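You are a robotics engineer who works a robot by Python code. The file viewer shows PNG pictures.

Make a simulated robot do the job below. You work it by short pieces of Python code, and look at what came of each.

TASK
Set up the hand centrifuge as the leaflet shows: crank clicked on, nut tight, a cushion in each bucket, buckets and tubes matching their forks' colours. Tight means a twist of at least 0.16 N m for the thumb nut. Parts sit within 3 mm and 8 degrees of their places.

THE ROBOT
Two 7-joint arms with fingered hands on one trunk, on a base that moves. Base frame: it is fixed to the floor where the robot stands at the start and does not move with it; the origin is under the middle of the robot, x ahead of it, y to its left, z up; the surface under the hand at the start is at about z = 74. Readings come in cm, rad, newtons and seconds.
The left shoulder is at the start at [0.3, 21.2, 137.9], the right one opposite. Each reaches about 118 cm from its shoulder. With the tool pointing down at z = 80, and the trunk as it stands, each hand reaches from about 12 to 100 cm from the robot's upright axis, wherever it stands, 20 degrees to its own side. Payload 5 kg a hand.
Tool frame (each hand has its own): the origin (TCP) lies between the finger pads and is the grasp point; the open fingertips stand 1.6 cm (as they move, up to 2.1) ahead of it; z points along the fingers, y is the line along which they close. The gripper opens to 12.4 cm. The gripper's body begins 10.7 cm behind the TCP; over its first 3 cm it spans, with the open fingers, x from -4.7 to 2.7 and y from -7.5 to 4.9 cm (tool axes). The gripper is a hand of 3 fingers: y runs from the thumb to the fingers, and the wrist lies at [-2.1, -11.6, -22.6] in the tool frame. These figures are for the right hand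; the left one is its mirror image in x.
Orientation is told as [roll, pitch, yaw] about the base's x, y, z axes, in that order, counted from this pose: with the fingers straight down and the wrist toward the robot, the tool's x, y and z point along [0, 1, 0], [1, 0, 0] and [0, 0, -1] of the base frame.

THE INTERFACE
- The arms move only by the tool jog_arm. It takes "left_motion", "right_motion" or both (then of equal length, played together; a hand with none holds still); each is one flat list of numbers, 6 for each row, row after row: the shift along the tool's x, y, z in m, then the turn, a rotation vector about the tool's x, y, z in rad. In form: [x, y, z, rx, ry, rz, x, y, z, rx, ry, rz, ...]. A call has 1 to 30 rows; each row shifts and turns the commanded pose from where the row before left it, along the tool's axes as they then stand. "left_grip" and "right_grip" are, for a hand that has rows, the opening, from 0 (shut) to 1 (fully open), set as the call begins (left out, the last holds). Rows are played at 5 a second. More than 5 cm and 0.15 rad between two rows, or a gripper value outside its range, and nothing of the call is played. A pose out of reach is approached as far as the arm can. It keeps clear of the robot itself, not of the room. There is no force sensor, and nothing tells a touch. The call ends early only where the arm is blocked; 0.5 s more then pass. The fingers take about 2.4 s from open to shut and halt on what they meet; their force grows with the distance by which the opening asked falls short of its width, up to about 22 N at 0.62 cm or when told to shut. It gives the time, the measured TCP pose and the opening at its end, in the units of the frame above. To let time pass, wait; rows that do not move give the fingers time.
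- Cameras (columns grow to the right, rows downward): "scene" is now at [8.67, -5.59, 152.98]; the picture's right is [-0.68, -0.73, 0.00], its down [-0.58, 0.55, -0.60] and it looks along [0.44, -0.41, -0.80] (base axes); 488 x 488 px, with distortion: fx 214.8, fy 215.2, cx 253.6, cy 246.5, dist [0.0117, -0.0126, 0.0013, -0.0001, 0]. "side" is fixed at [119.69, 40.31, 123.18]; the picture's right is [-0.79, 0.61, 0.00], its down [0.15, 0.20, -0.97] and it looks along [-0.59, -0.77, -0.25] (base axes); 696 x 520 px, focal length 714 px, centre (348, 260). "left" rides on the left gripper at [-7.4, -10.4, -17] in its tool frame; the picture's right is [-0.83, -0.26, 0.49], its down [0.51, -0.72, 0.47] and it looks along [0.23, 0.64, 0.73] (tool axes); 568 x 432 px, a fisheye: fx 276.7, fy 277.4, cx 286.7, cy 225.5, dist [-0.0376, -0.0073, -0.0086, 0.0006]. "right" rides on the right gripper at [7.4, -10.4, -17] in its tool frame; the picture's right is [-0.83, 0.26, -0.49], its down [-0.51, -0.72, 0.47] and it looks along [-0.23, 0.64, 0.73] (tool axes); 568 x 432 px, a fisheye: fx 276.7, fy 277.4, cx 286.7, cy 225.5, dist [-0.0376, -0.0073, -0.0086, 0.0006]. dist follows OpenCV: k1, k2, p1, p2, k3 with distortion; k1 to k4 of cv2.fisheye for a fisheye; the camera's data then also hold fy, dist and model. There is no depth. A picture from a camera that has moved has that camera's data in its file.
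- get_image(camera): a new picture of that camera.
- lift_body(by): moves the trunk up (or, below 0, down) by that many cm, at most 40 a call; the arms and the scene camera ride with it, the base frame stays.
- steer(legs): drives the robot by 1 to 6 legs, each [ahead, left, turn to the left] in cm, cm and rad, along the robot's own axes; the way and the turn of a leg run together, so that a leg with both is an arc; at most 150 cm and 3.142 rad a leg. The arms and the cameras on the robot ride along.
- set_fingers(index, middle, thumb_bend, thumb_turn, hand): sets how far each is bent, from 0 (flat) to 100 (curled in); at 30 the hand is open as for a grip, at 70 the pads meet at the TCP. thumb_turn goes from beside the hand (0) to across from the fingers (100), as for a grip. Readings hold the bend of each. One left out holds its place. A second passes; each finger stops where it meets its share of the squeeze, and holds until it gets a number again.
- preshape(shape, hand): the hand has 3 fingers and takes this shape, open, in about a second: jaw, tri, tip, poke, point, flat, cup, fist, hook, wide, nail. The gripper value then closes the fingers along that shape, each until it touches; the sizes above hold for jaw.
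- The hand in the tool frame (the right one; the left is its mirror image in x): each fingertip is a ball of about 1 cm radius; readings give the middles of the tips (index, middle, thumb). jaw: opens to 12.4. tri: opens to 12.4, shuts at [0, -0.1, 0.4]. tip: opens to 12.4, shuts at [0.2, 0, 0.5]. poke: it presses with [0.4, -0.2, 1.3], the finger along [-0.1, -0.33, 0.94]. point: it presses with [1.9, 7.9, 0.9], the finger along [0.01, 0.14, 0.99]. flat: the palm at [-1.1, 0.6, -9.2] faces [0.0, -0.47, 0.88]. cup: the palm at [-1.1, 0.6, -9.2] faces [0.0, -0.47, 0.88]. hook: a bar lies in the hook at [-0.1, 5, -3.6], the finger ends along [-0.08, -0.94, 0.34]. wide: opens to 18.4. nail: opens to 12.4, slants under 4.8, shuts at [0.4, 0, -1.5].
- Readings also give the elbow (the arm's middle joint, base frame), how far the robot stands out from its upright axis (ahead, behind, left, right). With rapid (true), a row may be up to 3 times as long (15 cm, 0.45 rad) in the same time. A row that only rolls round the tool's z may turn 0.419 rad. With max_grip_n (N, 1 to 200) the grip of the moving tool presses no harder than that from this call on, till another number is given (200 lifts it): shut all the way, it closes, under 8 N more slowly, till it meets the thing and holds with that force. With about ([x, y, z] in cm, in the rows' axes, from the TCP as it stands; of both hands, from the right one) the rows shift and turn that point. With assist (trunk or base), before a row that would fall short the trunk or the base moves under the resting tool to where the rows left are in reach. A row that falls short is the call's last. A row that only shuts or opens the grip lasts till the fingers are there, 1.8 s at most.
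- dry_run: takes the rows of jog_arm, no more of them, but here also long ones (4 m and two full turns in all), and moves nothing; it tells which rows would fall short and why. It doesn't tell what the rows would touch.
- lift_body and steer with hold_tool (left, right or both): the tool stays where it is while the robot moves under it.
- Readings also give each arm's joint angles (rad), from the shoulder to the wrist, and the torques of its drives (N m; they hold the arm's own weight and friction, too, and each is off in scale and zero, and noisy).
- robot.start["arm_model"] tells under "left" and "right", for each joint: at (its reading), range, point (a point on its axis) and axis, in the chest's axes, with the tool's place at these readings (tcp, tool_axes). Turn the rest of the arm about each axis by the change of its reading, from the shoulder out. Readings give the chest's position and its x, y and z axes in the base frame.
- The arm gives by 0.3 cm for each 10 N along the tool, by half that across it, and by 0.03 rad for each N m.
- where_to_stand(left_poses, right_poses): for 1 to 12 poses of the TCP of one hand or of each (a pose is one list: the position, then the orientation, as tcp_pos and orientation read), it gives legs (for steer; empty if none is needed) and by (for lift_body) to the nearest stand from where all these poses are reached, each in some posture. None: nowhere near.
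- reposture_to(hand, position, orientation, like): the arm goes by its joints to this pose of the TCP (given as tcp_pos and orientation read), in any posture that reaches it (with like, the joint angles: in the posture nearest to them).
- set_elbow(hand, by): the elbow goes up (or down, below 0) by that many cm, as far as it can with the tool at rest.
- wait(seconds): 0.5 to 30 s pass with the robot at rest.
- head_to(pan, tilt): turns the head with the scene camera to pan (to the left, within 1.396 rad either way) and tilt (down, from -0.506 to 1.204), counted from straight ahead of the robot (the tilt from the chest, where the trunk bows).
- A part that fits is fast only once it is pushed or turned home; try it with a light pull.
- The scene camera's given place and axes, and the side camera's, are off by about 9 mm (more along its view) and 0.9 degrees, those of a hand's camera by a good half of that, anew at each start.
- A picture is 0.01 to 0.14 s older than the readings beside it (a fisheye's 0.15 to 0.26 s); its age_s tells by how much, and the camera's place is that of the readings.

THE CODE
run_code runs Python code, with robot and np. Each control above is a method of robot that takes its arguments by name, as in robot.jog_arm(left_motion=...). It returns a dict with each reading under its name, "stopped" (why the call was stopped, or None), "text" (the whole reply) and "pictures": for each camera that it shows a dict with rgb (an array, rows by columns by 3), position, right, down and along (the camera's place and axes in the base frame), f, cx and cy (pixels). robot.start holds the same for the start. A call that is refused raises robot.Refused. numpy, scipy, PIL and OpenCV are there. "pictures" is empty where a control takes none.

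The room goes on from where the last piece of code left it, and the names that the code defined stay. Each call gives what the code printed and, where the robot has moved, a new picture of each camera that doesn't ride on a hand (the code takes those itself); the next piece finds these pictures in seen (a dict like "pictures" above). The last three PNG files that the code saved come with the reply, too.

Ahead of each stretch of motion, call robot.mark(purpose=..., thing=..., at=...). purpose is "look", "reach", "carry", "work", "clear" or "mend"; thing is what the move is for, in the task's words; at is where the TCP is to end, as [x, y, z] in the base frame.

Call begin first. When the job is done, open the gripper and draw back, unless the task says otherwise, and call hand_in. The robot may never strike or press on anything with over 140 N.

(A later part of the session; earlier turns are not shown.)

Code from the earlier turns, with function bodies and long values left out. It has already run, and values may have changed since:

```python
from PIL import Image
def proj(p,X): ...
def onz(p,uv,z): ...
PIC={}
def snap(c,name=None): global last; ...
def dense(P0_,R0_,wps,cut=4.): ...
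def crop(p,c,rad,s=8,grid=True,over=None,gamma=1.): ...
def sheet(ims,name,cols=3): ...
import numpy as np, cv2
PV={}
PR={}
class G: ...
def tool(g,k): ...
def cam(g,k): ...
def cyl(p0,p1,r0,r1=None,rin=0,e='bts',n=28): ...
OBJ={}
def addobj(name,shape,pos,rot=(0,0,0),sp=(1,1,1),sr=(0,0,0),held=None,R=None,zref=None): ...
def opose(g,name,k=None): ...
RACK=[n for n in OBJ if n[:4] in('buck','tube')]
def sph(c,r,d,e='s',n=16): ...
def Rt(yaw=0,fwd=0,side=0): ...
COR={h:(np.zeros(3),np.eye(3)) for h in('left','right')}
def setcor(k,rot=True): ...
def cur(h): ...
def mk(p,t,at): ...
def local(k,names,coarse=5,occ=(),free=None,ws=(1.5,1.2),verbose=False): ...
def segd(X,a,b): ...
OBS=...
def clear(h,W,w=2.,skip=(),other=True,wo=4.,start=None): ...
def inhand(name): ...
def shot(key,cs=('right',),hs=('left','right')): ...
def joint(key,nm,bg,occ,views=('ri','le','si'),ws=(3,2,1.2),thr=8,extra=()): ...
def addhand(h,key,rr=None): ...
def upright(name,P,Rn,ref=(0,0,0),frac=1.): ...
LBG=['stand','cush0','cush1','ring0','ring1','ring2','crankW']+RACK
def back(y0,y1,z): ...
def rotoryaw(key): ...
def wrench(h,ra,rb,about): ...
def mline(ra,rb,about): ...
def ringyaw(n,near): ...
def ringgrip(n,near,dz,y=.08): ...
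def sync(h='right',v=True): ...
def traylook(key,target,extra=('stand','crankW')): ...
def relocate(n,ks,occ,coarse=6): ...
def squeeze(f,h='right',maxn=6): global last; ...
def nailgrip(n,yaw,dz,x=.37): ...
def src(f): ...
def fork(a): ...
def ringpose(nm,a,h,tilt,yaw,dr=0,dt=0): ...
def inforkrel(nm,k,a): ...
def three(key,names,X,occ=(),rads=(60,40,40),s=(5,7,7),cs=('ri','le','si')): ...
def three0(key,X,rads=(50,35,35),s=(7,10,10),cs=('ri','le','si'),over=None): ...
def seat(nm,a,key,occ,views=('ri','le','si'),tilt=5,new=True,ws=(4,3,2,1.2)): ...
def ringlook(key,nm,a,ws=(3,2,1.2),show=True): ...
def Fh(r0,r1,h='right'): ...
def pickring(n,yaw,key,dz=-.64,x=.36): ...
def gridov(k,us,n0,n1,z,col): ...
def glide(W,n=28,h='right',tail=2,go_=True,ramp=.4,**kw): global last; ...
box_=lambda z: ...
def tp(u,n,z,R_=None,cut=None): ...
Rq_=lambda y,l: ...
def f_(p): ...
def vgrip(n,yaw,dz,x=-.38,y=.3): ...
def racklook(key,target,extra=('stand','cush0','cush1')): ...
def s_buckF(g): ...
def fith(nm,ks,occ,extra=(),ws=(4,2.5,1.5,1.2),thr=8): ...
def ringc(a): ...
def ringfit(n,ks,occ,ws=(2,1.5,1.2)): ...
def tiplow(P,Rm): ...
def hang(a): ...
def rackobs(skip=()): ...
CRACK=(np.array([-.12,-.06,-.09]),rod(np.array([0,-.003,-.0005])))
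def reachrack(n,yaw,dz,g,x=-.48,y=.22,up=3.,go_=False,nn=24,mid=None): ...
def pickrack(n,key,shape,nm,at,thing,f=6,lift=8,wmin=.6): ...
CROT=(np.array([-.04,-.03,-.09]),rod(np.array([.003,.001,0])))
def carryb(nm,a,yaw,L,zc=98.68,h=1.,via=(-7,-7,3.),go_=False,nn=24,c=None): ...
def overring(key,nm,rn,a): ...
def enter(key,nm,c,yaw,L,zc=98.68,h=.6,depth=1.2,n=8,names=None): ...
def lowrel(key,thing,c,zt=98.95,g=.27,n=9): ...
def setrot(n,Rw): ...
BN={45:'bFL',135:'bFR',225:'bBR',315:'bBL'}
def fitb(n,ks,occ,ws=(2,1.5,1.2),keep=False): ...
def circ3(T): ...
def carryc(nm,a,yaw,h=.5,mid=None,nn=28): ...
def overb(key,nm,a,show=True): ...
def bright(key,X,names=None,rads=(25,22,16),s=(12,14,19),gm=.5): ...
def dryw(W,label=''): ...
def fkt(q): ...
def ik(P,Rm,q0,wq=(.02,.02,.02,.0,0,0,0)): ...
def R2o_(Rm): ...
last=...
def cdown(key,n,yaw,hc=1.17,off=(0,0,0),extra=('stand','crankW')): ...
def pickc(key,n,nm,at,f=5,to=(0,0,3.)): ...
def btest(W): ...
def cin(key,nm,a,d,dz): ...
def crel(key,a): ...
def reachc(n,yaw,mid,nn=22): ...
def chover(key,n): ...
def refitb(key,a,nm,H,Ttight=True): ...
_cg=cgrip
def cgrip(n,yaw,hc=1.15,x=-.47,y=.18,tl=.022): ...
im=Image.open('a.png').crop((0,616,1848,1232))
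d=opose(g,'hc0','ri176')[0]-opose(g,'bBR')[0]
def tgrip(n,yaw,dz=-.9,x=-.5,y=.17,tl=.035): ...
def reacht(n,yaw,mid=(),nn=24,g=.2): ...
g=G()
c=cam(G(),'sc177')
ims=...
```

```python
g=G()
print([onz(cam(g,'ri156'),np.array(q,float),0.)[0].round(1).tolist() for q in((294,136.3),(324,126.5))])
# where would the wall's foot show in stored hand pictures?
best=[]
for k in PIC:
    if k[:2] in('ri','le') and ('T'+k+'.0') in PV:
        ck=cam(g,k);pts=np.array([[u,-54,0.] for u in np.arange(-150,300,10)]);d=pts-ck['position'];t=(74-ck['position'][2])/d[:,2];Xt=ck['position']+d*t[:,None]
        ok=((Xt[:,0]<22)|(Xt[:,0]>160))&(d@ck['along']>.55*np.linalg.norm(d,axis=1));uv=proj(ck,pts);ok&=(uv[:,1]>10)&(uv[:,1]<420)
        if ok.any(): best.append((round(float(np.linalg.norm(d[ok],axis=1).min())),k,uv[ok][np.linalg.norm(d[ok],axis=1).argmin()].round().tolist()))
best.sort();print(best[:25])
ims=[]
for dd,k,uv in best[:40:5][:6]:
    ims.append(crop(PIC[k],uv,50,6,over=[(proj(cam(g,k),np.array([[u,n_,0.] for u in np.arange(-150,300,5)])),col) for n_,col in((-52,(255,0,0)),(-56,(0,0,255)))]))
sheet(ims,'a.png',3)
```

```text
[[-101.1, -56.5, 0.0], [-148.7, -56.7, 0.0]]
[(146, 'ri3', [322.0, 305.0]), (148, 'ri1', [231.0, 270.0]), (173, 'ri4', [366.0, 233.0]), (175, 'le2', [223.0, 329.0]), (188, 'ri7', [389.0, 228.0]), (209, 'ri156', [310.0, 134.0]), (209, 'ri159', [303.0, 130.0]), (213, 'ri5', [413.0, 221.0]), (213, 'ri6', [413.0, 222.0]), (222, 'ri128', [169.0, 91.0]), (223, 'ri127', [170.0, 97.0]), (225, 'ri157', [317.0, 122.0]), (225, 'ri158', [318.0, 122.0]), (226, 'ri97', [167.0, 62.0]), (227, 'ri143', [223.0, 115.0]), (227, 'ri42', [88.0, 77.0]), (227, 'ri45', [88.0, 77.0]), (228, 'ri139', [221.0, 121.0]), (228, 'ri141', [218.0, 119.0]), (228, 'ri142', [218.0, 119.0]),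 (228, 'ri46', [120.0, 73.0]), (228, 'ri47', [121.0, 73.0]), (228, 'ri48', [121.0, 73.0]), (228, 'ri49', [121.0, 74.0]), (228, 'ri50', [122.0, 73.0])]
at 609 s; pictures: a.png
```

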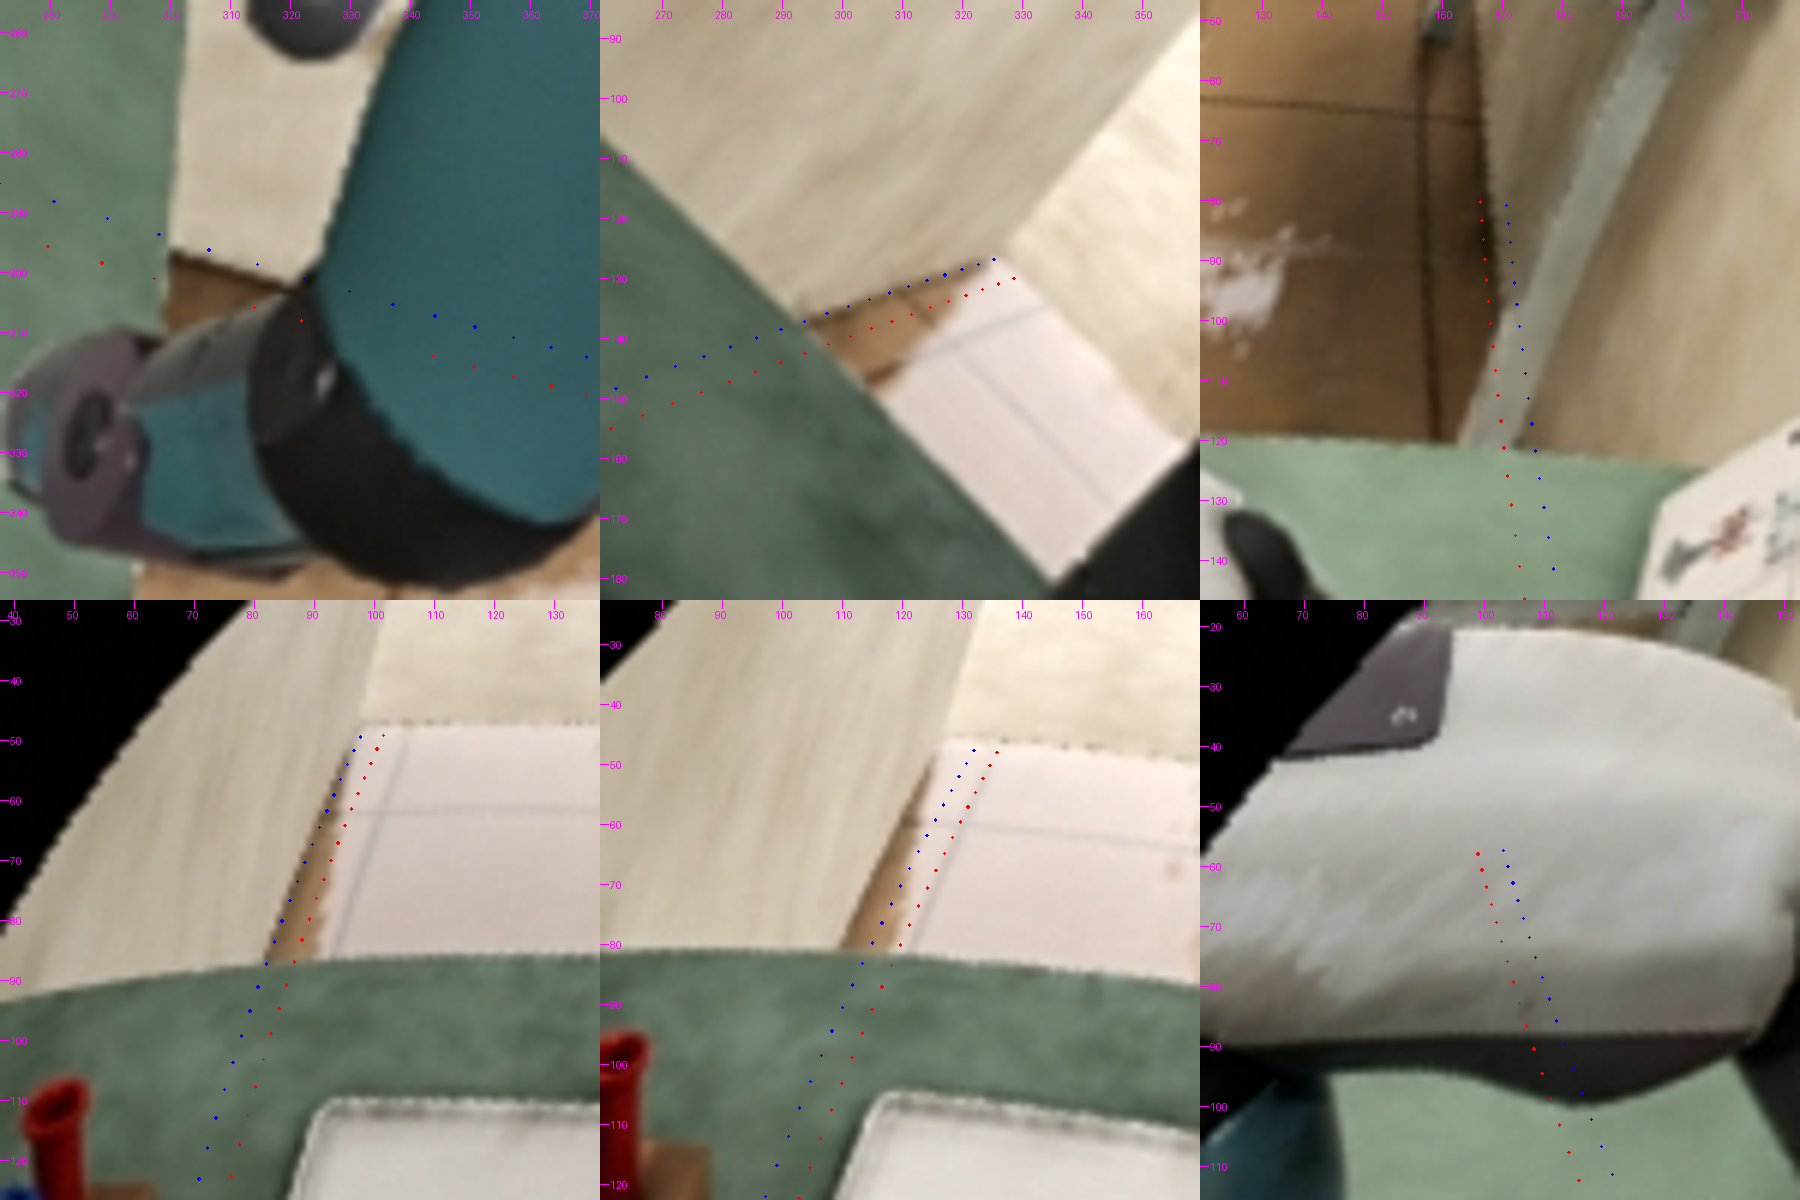

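```python
W=reacht('tube0',42)
mk('reach','red tube',W[-1][0])
glide(W,n=24,tail=3,rg=.21)
def tlook(key,n):
    shot(key,('right','left','side'));H=racklook(key,n);X=opose(G(),n)[0]+[0,0,-.8]
    g=G();P,Rm=tool(g,'ri%d'%key);print('cap in tool',(Rm.T@(opose(g,n)[0]+[0,0,-.9]-P)).round(2),last['right_fingertips'])
    sheet(three(key,[n],X,occ=[H],rads=(50,35,35),s=(6,9,9)),'a.png',3)
tlook(178,'tube0')
```

```text
{'column': (5.9, 0, [83.0, -17.0, 106.0]), 'rack': (1.9, 11, [64.0, -47.0, 85.0]), 'rotor': (4.4, 0, [81.0, -21.0, 104.0]), 'hang': (4.2, 10, [82.0, -19.0, 105.0]), 'wall': (2.6, 9, [64.0, -47.0, 91.0])}
max step [3.129 0.004] every row is in reach
branch every row is in reach
True
t=615.8 stopped=None
 right un=[ 63.72 -46.69  85.43] err=[ 0.09  0.07 -0.05] rerr=[-0.007 -0.003  0.001] w=2.39 bend=[61.0, 62.0, 62.0, 100.0] q=[ 1.37  0.45 -1.67  0.81  1.92 -0.59 -0.62] elb=[ 41.   1. 124.] 
T [-0.122 -0.053  0.035  0.     0.     0.002] {'tube0': [-0.54, 0.12, -0.37], 'tube1': [-3.89, -3.58, -0.5]}
cap in tool [-0.53  0.08  0.53] [[0.92, 2.28, 0.45], [-1.55, 2.28, 0.56], [-0.07, -2.4, 0.38]]
at 616 s; pictures: scene, side, a.png
```

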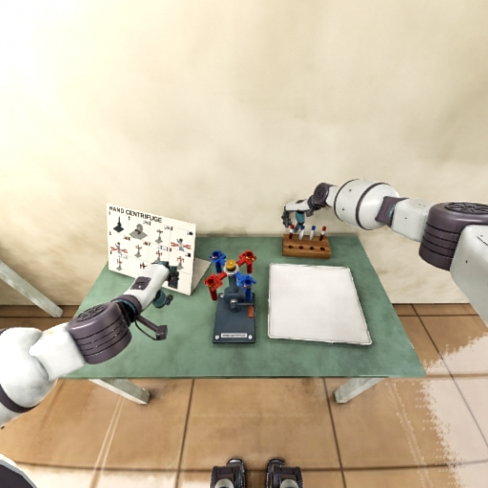

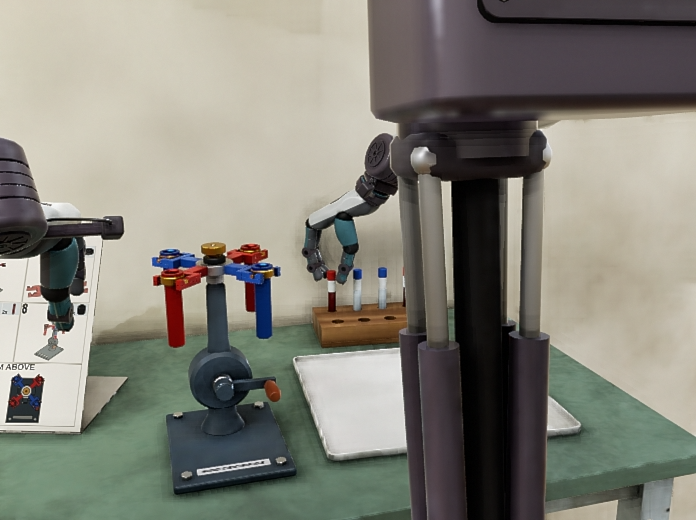

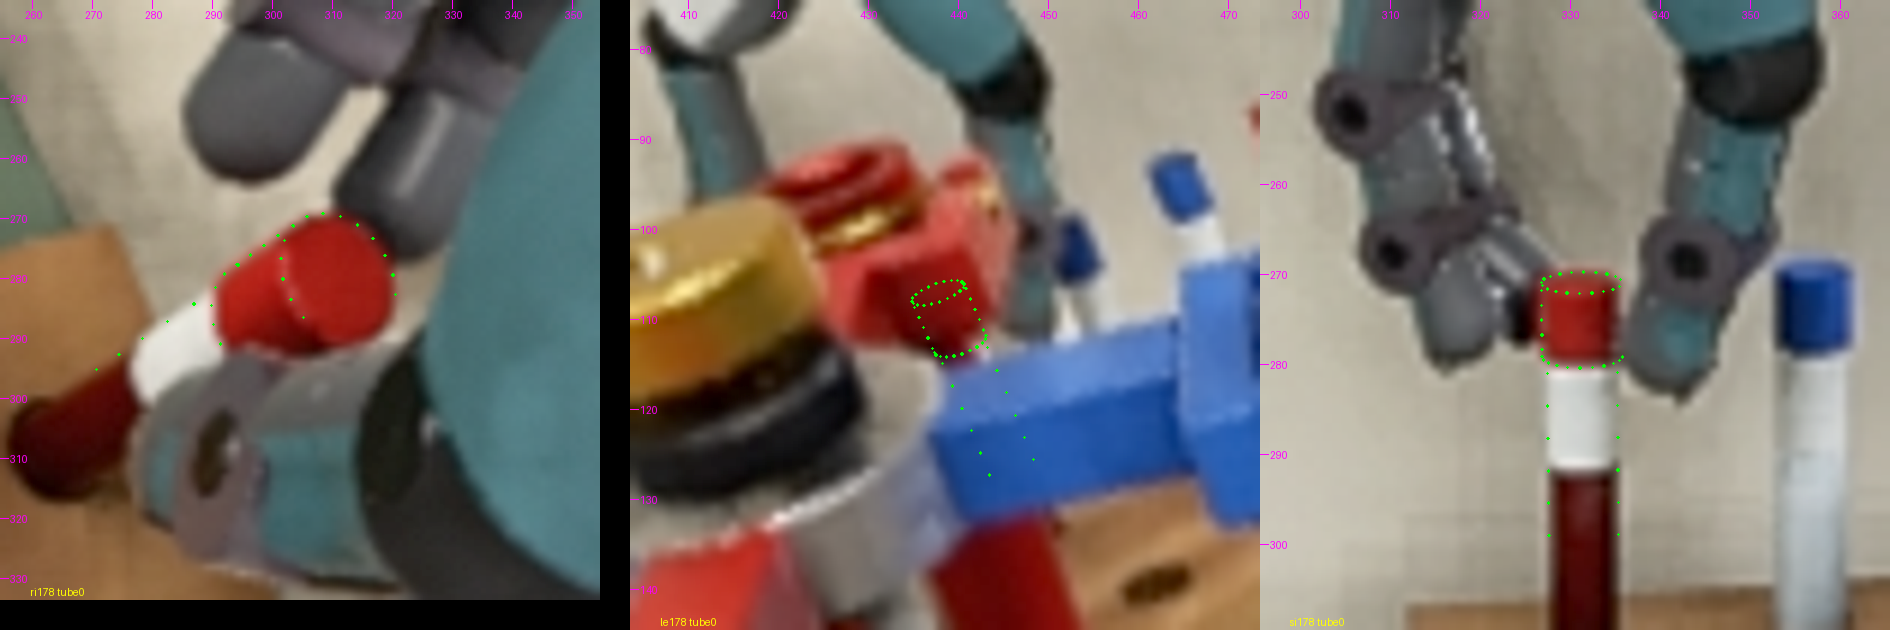

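```python
PV['tl']=10.8;PR['tl']=(10.8,.6)
def s_tubeF(g): return [cyl([0,0,-g('tch')],[0,0,0],g('tcr'),n=20),cyl([0,0,-g('tl')],[0,0,-g('tch')],g('tr'),e='bs',n=24)]
def pickt(n,key,nm,at,thing,f=6,lift=7.5):
    g=G();P,Rm=tool(g,'ri%d'%(key-1));a,b=opose(g,n)
    squeeze(f);c,r_=circ3(last['right_fingertips']);print('circle',c,r_);assert 1.55<r_<1.85
    sync('right');mk('carry',thing,at)
    for L in(RACK,LBG):
        if n in L: L.remove(n)
    P1,Rg=cur('right');glide([(P1+[0,0,lift],Rg)],n=9,tail=2)
    print(last['right_fingertips'],circ3(last['right_fingertips']))
    shot(key,('right','left','side'));H=addhand('right',key)
    if RACK: local('ri%d'%key,RACK,coarse=4,occ=[H])
    addobj(nm,s_tubeF,Rm.T@(a-P),sp=(.2,.2,.08),sr=(.06,.06,0),held='right',R=Rm.T@b)
    return H
H=pickt('tube0',179,'ht0',[83.4,-16.5,101.8],'red tube')
X=cur('right')[0]+[0,0,-5]
sheet(three0(179,X,rads=(80,50,50),s=(4,6,6))+three(179,['ht0'],X,occ=[],rads=(80,50,50),s=(4,6,6)),'a.png',3)
```

```text
squeeze [0.42, 0.45] 617.8 [[0.9, 0.96, 0.52], [-1.58, 1.6, 0.63], [0.06, -1.42, 0.41]]
circle [-0.63  0.16] 1.72
sync [ 0.   -0.02  0.04] [-0.     0.     0.001] 0.09
t=620.2 stopped=None
 right un=[ 63.66 -46.65  92.99] err=[ 0.03  0.14 -0.03] rerr=[ 0.    -0.002  0.002] w=0.36 bend=[70.0, 66.0, 69.0, 100.0] q=[ 1.48  0.52 -1.72  0.95  1.87 -0.63 -0.48] elb=[ 39.   1. 129.] 
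[[0.9, 0.96, 0.52], [-1.65, 1.53, 0.53], [0.06, -1.42, 0.41]] (array([-0.62,  0.16]), 1.72)
at 620 s; pictures: scene, side, a.png
```

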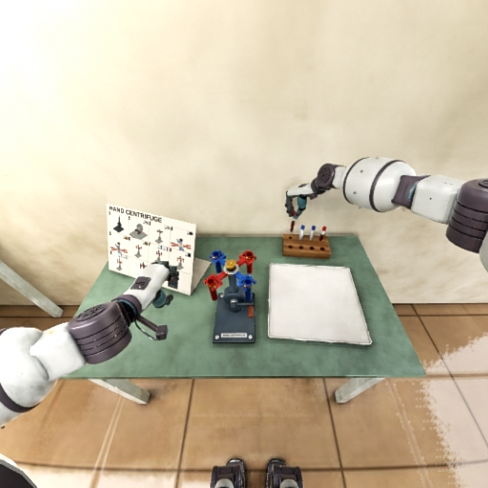

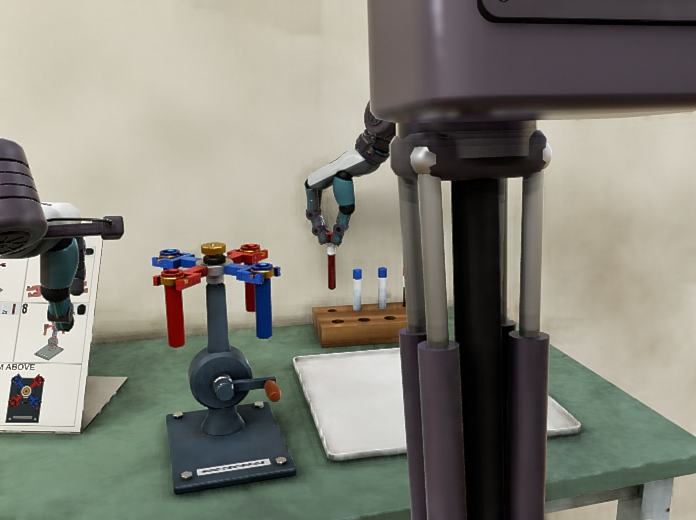

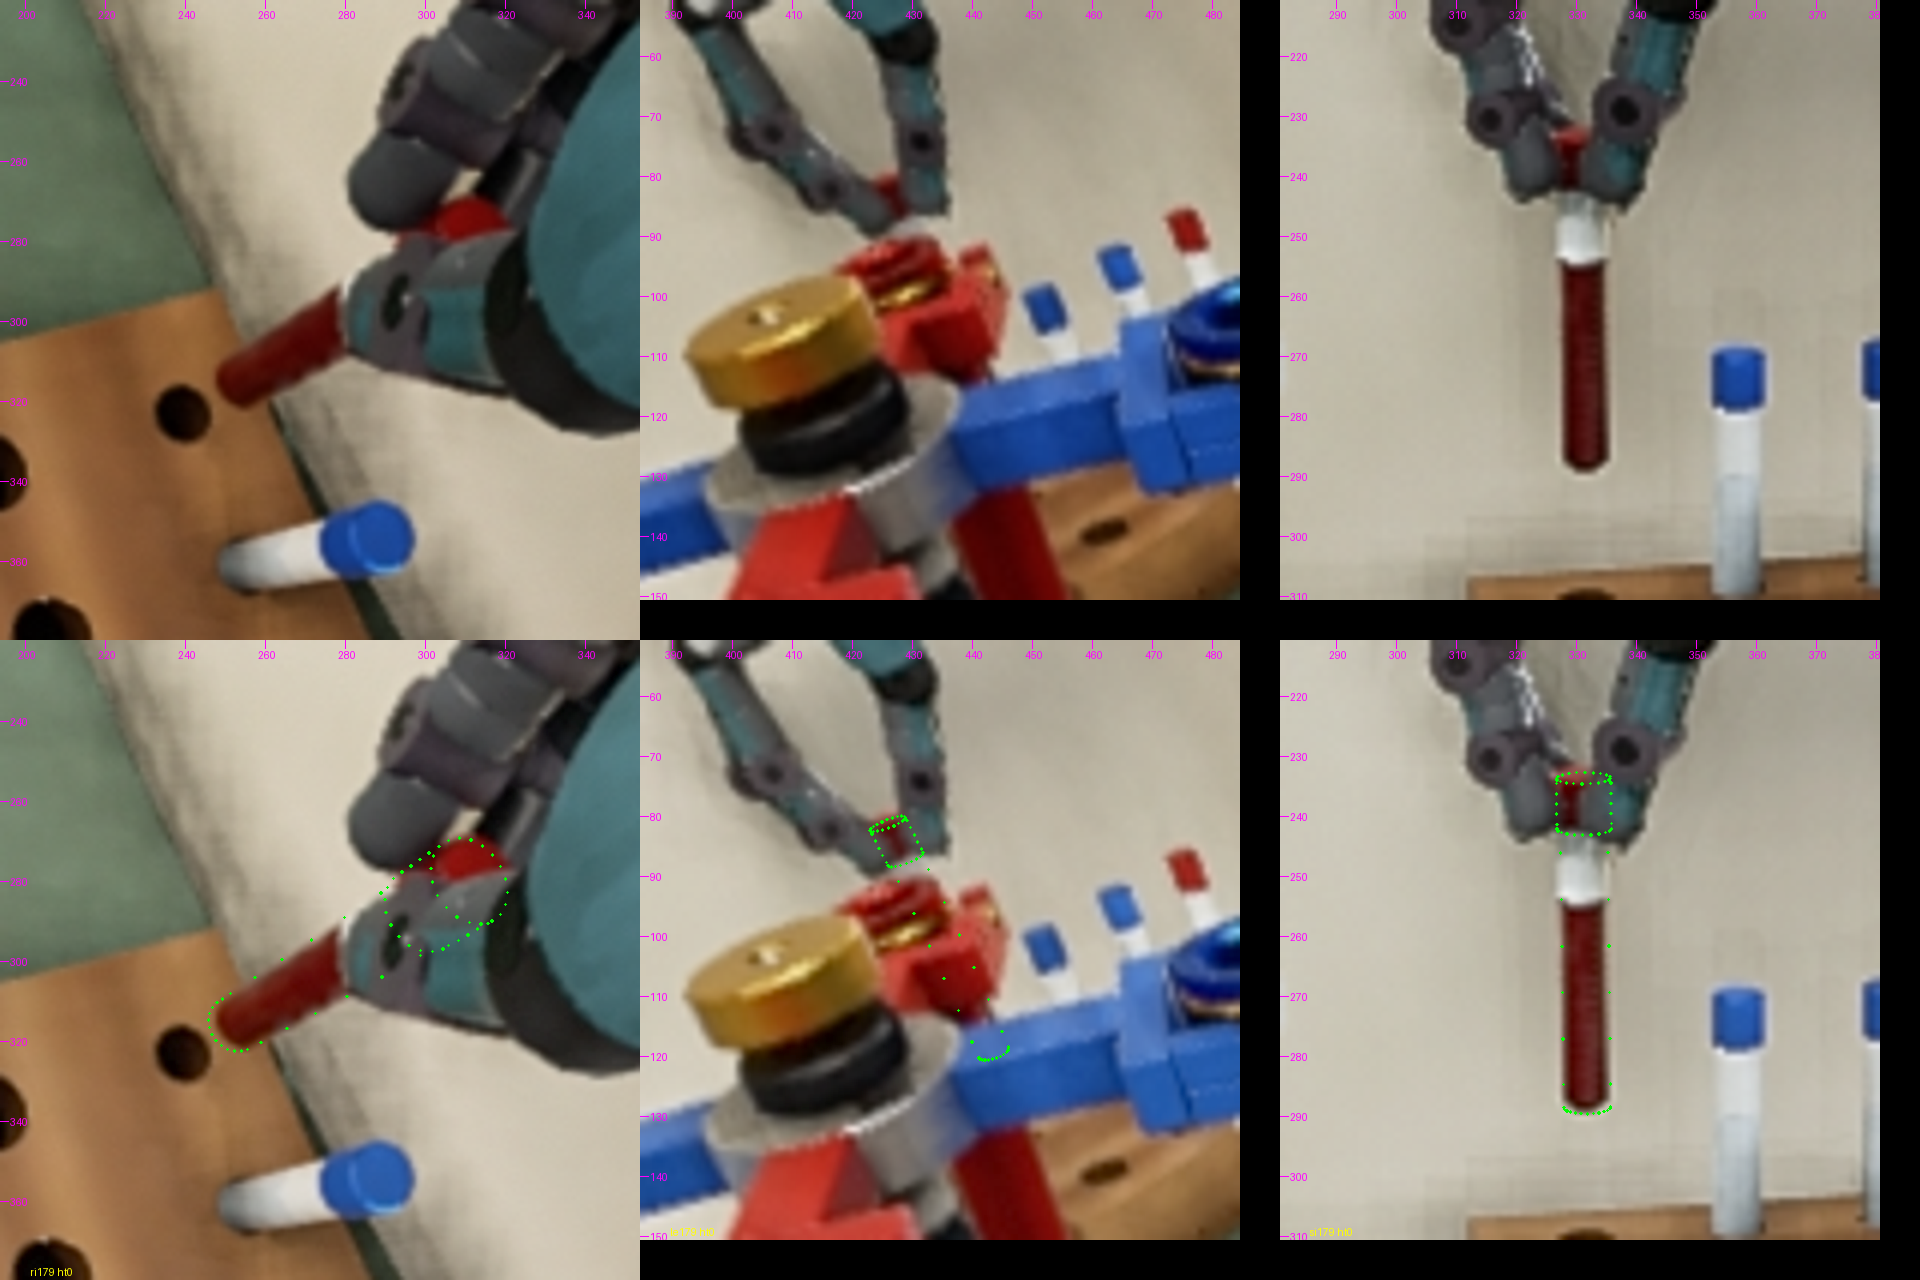

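```python
PV['trb']=.45;PR['trb']=(.45,.15)
def s_tubeF(g): return [cyl([0,0,-g('tch')],[0,0,0],g('tcr'),n=20),cyl([0,0,-g('tl')+.42],[0,0,-g('tch')],g('tr'),e='s',n=24),cyl([0,0,-g('tl')+.06],[0,0,-g('tl')+.42],g('trb'),g('tr'),e='bs',n=24)]
OBJ['ht0']['shape']=s_tubeF
fith('ht0',['ri179','si179'],[H],extra=('tl','trb'),ws=(3,2,1.5,1.2))
sheet(three(179,['ht0'],X-[0,0,2],occ=[H],rads=(50,35,35),s=(6,9,9)),'a.png',3)
def carryt(nm,a,yaw,via,nn=24,h=1.):
    COR['right']=CROT;rackobs();c=opose(G(),BN[a])[0];L=PV['tl']
    Ph,Rh=upright(nm,c+[0,0,h],Rt(yaw),ref=(0,0,-L));P,Rg=cur('right')
    W=[(P+[1,2,8],Rg,6)]+[(Ph+v,Rh,6) for v in via]+[(Ph+[0,0,2.4],Rh,2),(Ph,Rh)]
    clear('right',W);glide(W,n=nn,go_=False)
    d,_=dense(P,Rg,W);a_,b_=inhand(nm);ft=np.array([p+r@(a_+b_@[0,0,-L]) for p,r in d]);far=np.linalg.norm(ft[:,:2]-c[:2],axis=1)>.8
    print('foot',{n:round(float(min(segd(ft[far],p,q).min()-r for p,q,r in OBS[n]))-.75,1) for n in('rotor','column','hang','rack','tubes') if OBS.get(n)});print(btest(W))
    return W
W=carryt('ht0',225,42,[(-6,-8,3.)],nn=23)
```

```text
ht0 [-0.611  0.213 -0.44  -0.019 -0.02   0.   ] [0.036 0.041 0.043 0.009 0.008 0.   ] axis [ 0.015  0.02  -1.   ] [('tl', 11.05), ('trb', 0.44)] [('ri179', 16, 0.19), ('si179', 44, 0.14)]
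{'rack': (6.3, 10, [64.0, -47.0, 93.0]), 'wall': (2.7, 9, [64.0, -47.0, 93.0])}
max step [3.153 0.002] every row is in reach
foot {'rotor': 3.5, 'column': 6.6, 'hang': 2.5, 'rack': 3.4}
branch every row is in reach
True
at 620 s; pictures: scene, side, a.png
```

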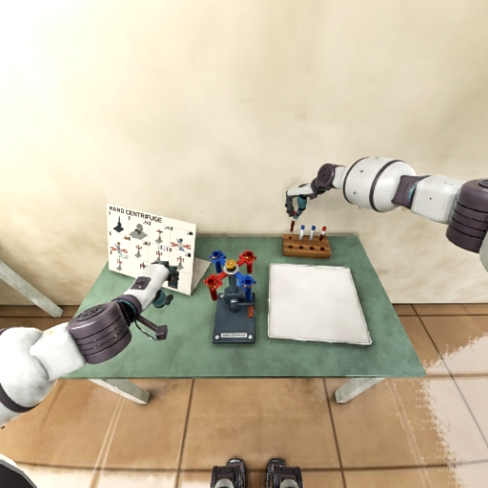

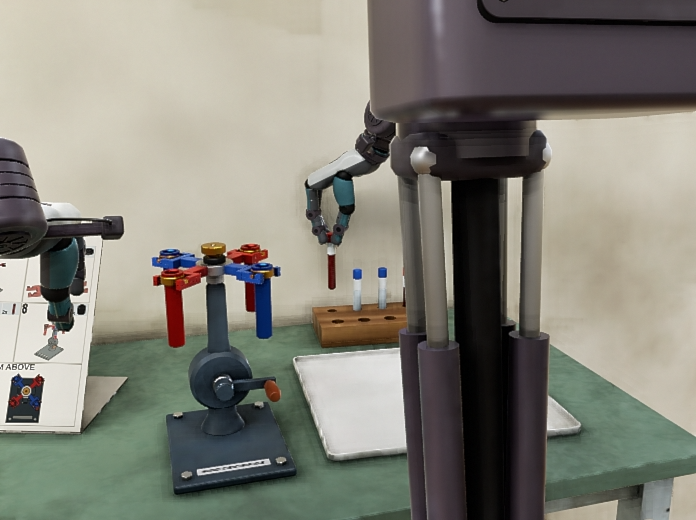

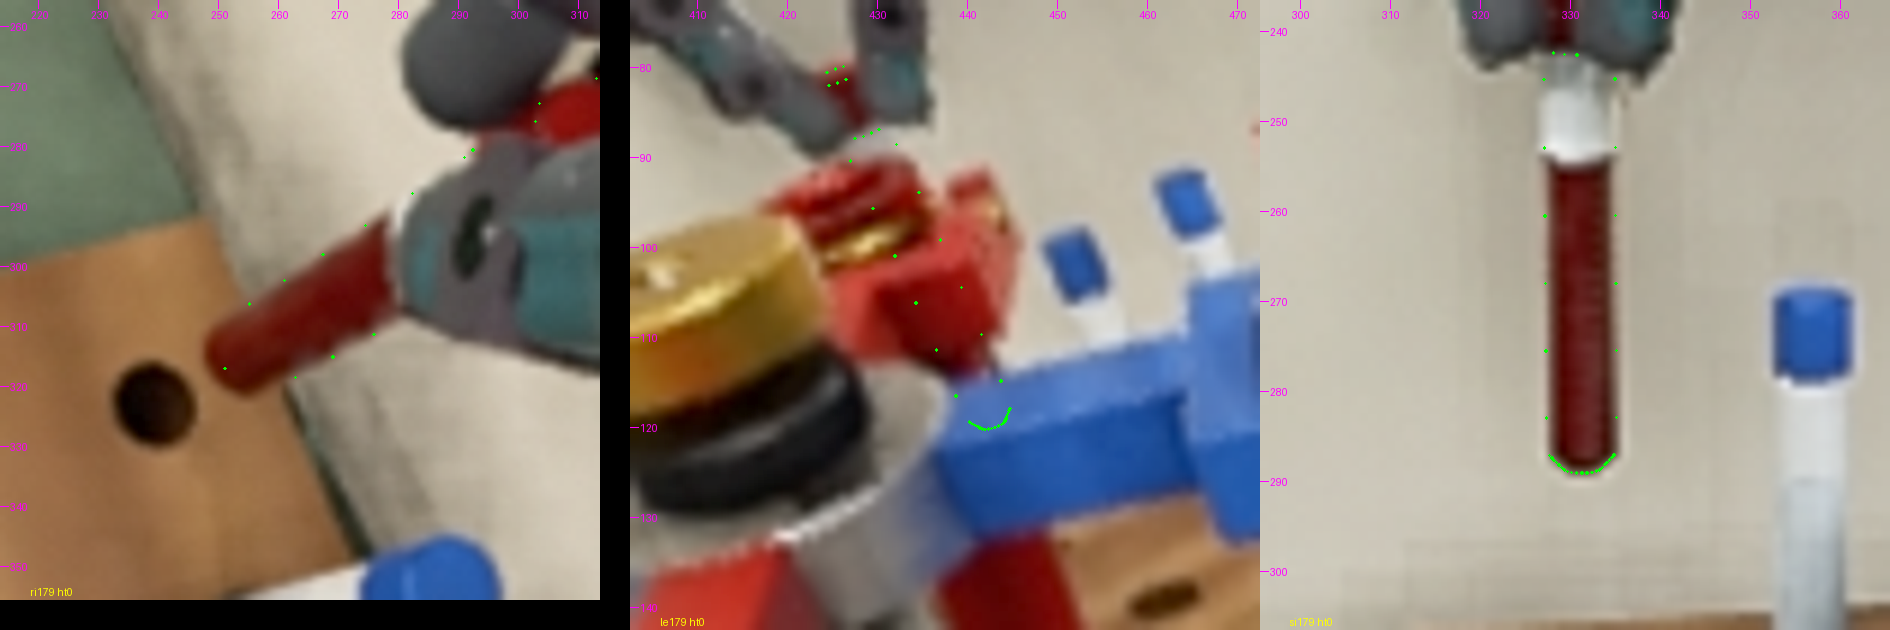

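```python
def s_tubeF(g): return [cyl([0,0,-g('tch')],[0,0,0],g('tcr'),n=20),cyl([0,0,-g('tl')+g('tr')],[0,0,-g('tch')],g('tr'),e='s',n=24),sph([0,0,-g('tl')+g('tr')],g('tr'),[0,0,-1.],e='s',n=24)]
OBJ['ht0']['shape']=s_tubeF;PV['tl']=10.95
fith('ht0',['ri179','si179'],[H],extra=('tl',),ws=(2,1.5,1.2))
W=carryt('ht0',225,42,[(-6,-8,3.)],nn=23)
glide(W,n=23,tail=3);print(last['right_fingertips'])
def overt(key,nm,a,extra=()):
    shot(key,('right','left','side'));H=addhand('right',key);k=str(key);n=BN[a]
    joint(k,nm,{'le':['stand','rotorW'],'ri':['rotorW']},[H,'nutW']+list(BN.values())+list(PLACED),extra=extra)
    g=G();p,Rm=opose(g,nm,'ri'+k);foot=p-Rm[:,2]*PV['tl'];q=opose(g,n)[0]
    print('foot',foot.round(2),'axis',Rm[:,2].round(3),'mouth',q.round(2),'diff',(foot-q).round(2),'tl',round(PV['tl'],2))
    X=q+[0,0,.8]
    sheet(three0(key,X,rads=(30,30,25),s=(10,10,12))+three(key,[nm,n],X,occ=[H,'nutW','rotorW'],rads=(30,30,25),s=(10,10,12)),'a.png',3);return H
PLACED=[]
H=overt(180,'ht0',225,extra=('tl',))
```

```text
ht0 [-0.617  0.213 -0.438 -0.018 -0.017  0.   ] [0.037 0.041 0.043 0.008 0.007 0.   ] axis [ 0.013  0.021 -1.   ] [('tl', 11.1)] [('ri179', 25, 0.34), ('si179', 45, 0.12)]
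{'rack': (6.3, 10, [64.0, -47.0, 93.0]), 'wall': (2.7, 9, [64.0, -47.0, 93.0])}
max step [3.155 0.002] every row is in reach
foot {'rotor': 3.5, 'column': 6.6, 'hang': 2.5, 'rack': 3.4}
branch every row is in reach
True
t=625.8 stopped=None
 right un=[ 83.45 -16.26 111.01] err=[ 0.01  0.05 -0.03] rerr=[ 0.002 -0.003  0.002] w=0.57 bend=[70.0, 66.0, 68.0, 100.0] q=[ 1.88  0.66 -1.9   2.06  1.1  -0.8   0.89] elb=[ 33.   4. 145.] 
[[0.91, 0.93, 0.5], [-1.57, 1.55, 0.52], [-0.02, -1.31, 0.46]]
ht0 [-0.66   0.308 -0.424  0.017  0.004  0.   ] T [-0.01  -0.072  0.009 -0.002 -0.     0.003] [('ri', 34, 0.7), ('le', 42, 0.25), ('si', 43, 0.25)]
foot [ 83.13 -16.51 100.46] axis [ 0.004 -0.038  0.999] mouth [ 83.08 -16.91  99.28] diff [0.05 0.4  1.18] tl 11.01
at 626 s; pictures: scene, side, a.png
```

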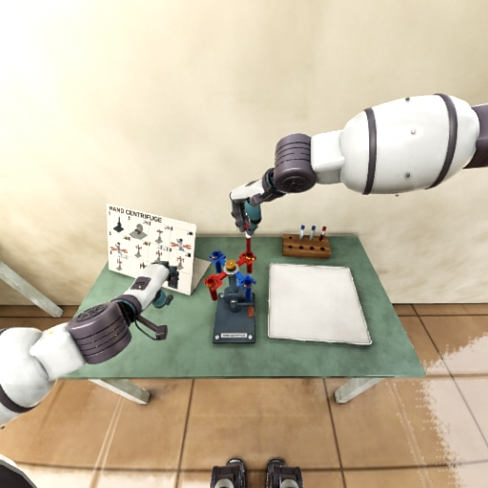

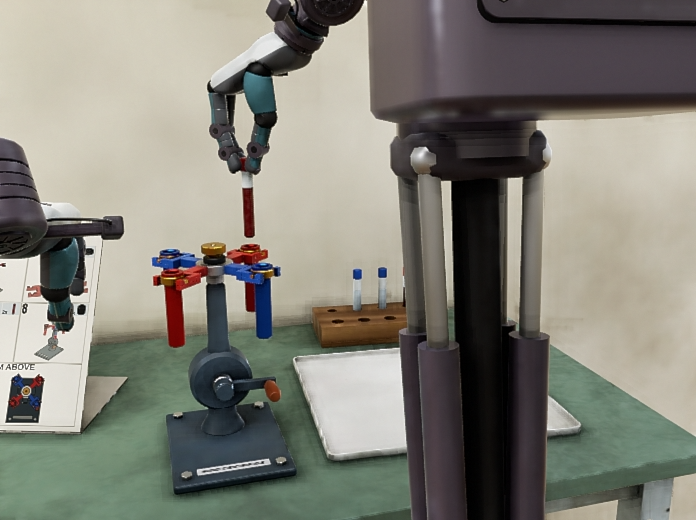

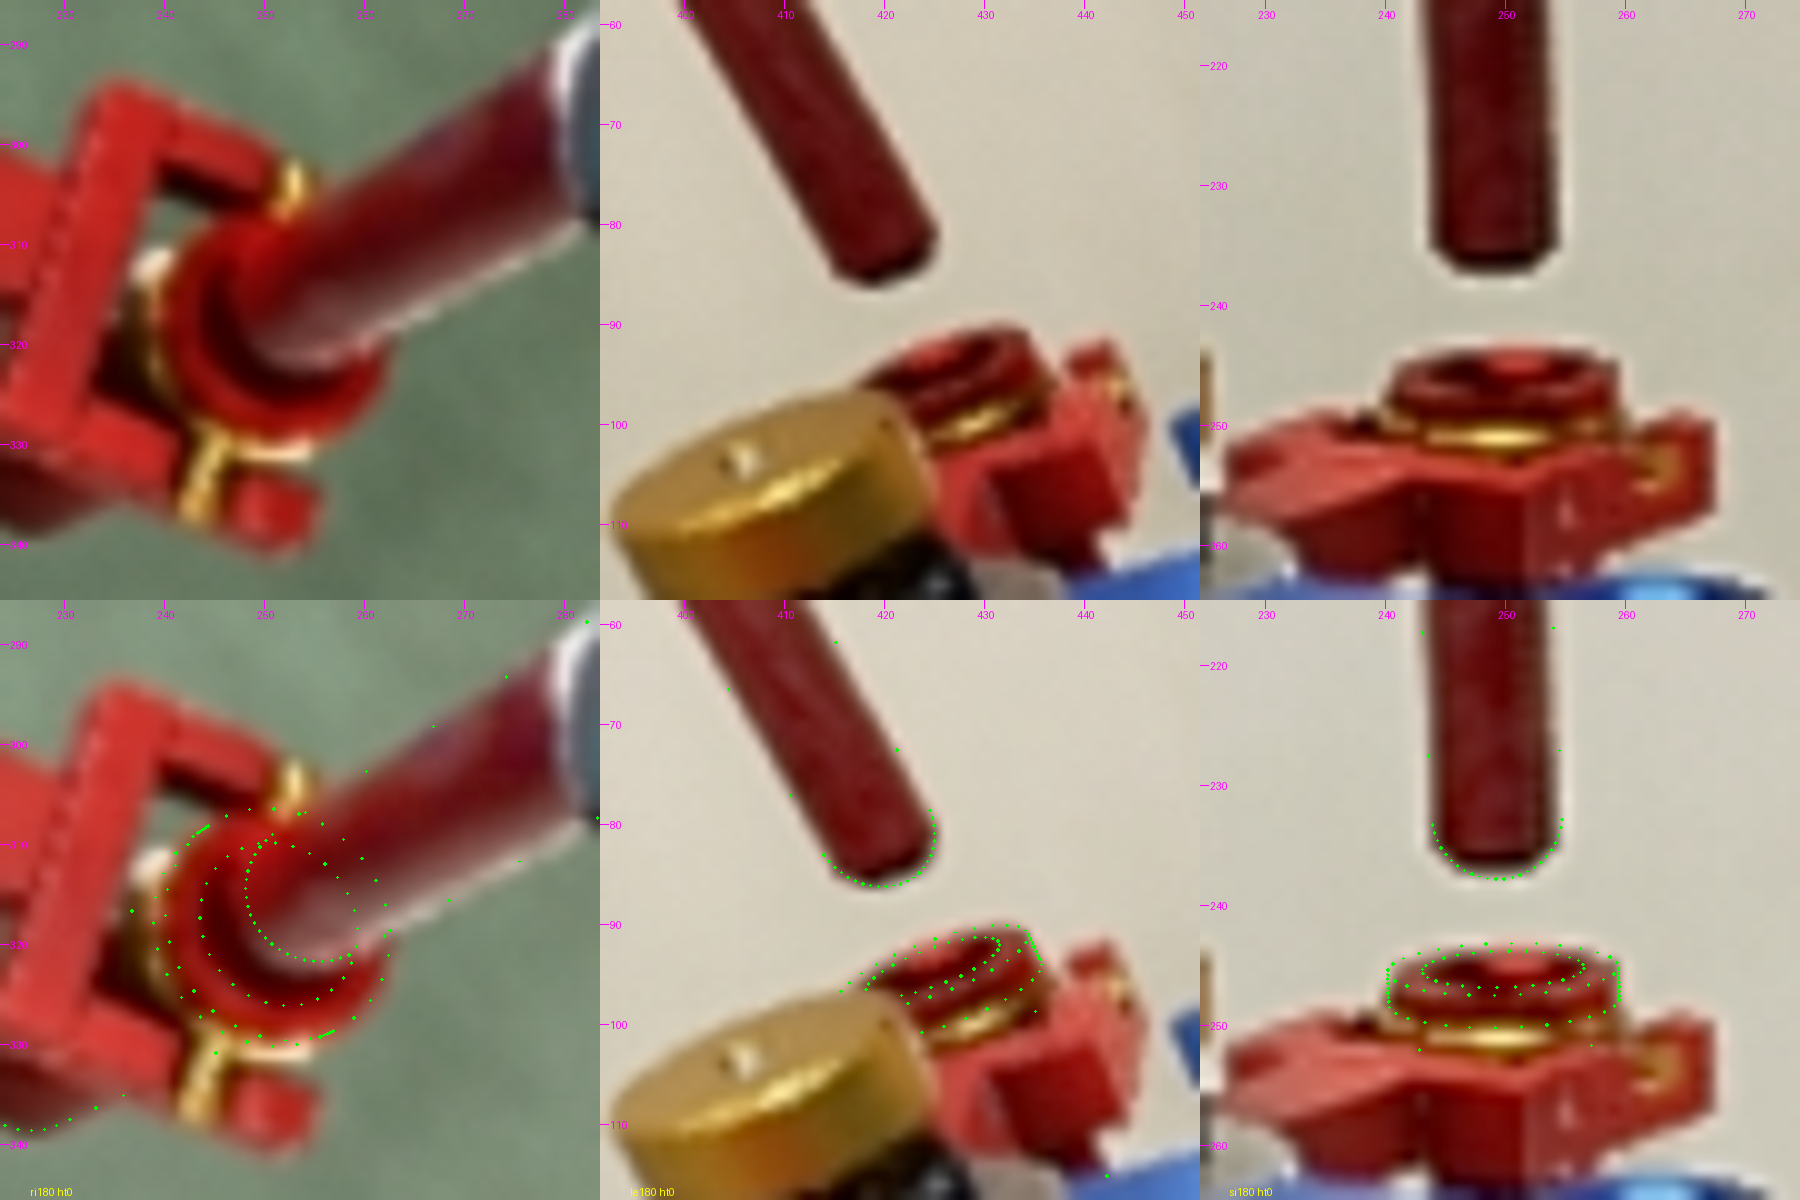

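```python
def s_tubeF(g): return [cyl([0,0,-g('tch')],[0,0,0],g('tcr'),n=20),cyl([0,0,-g('tl')+.27],[0,0,-g('tch')],g('tr'),e='bs',n=28),cyl([0,0,-g('tl')],[0,0,-g('tl')+.27],.5,e='b',n=20)]
OBJ['ht0']['shape']=s_tubeF;PV['tl']=10.9
def refitt(key,nm,a,H,extra=(),ws=(2,1.5,1.2),thr=8):
    k=str(key);n=BN[a]
    joint(k,nm,{'le':['stand','rotorW'],'ri':['rotorW']},[H,'nutW']+list(BN.values())+list(PLACED),extra=extra,ws=ws,thr=thr)
    g=G();p,Rm=opose(g,nm,'ri'+k);foot=p-Rm[:,2]*PV['tl'];q=opose(g,n)[0]
    print('foot',foot.round(2),'axis',Rm[:,2].round(3),'mouth',q.round(2),'diff',(foot-q).round(2),'tl',round(PV['tl'],2))
    X=q+[0,0,1.5];sheet(three(key,[nm,n],X,occ=[H,'nutW','rotorW'],rads=(30,30,25),s=(10,10,12)),'a.png',3)
refitt(180,'ht0',225,H,extra=('tl',))
```

```text
ht0 [-0.68   0.304 -0.424  0.018  0.007  0.   ] T [-0.001 -0.073  0.009 -0.002  0.     0.003] [('ri', 32, 0.45), ('le', 46, 0.27), ('si', 50, 0.3)]
foot [ 83.13 -16.5  100.58] axis [ 0.004 -0.039  0.999] mouth [ 83.08 -16.91  99.28] diff [0.06 0.4  1.31] tl 10.89
at 626 s; pictures: a.png
```

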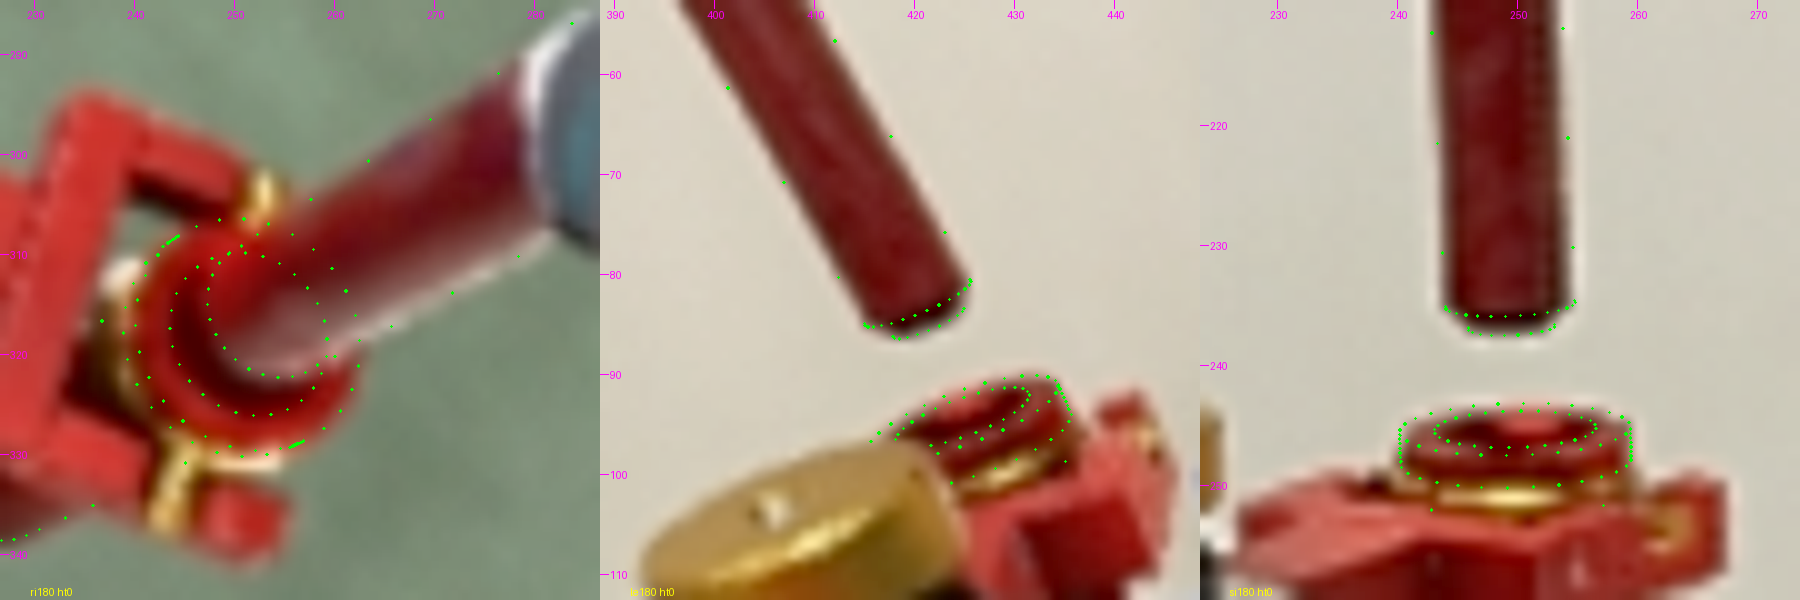

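```python
def tenter(key,nm,a,yaw,depth=1.0,n=8):
    setcor('ri%d'%(key-1));r0=last;c=opose(G(),BN[a])[0]
    Pa,Ra=upright(nm,c+[0,0,.6],Rt(yaw),ref=(0,0,-PV['tl']))
    glide([(Pa,Ra,.3),(Pa-[0,0,.6+depth],Ra)],n=n,tail=2)
    print(Fh(r0,last).round(1),last['right_fingertips'])
    shot(key,('right','left','side'));H=addhand('right',key)
    sheet(three(key,[nm,BN[a]],c+[0,0,.3],occ=[H,'nutW','rotorW'],rads=(30,30,25),s=(10,10,12)),'a.png',3);return H
H=tenter(181,'ht0',225,42,depth=.9)
```

```text
cor right [0.037 0.054 0.003] [-0.    -0.002  0.006]
t=627.9 stopped=None
 right un=[ 83.34 -16.25 108.88] err=[-0.01  0.05  0.07] rerr=[-0.003  0.001  0.001] w=0.57 bend=[70.0, 66.0, 68.0, 100.0] q=[ 1.84  0.67 -1.91  2.08  0.96 -0.81  0.96] elb=[ 32.   3. 143.] 
[-0.2  0.2 -0.3] [[0.91, 0.93, 0.5], [-1.57, 1.55, 0.52], [-0.02, -1.31, 0.46]]
at 628 s; pictures: scene, side, a.png
```

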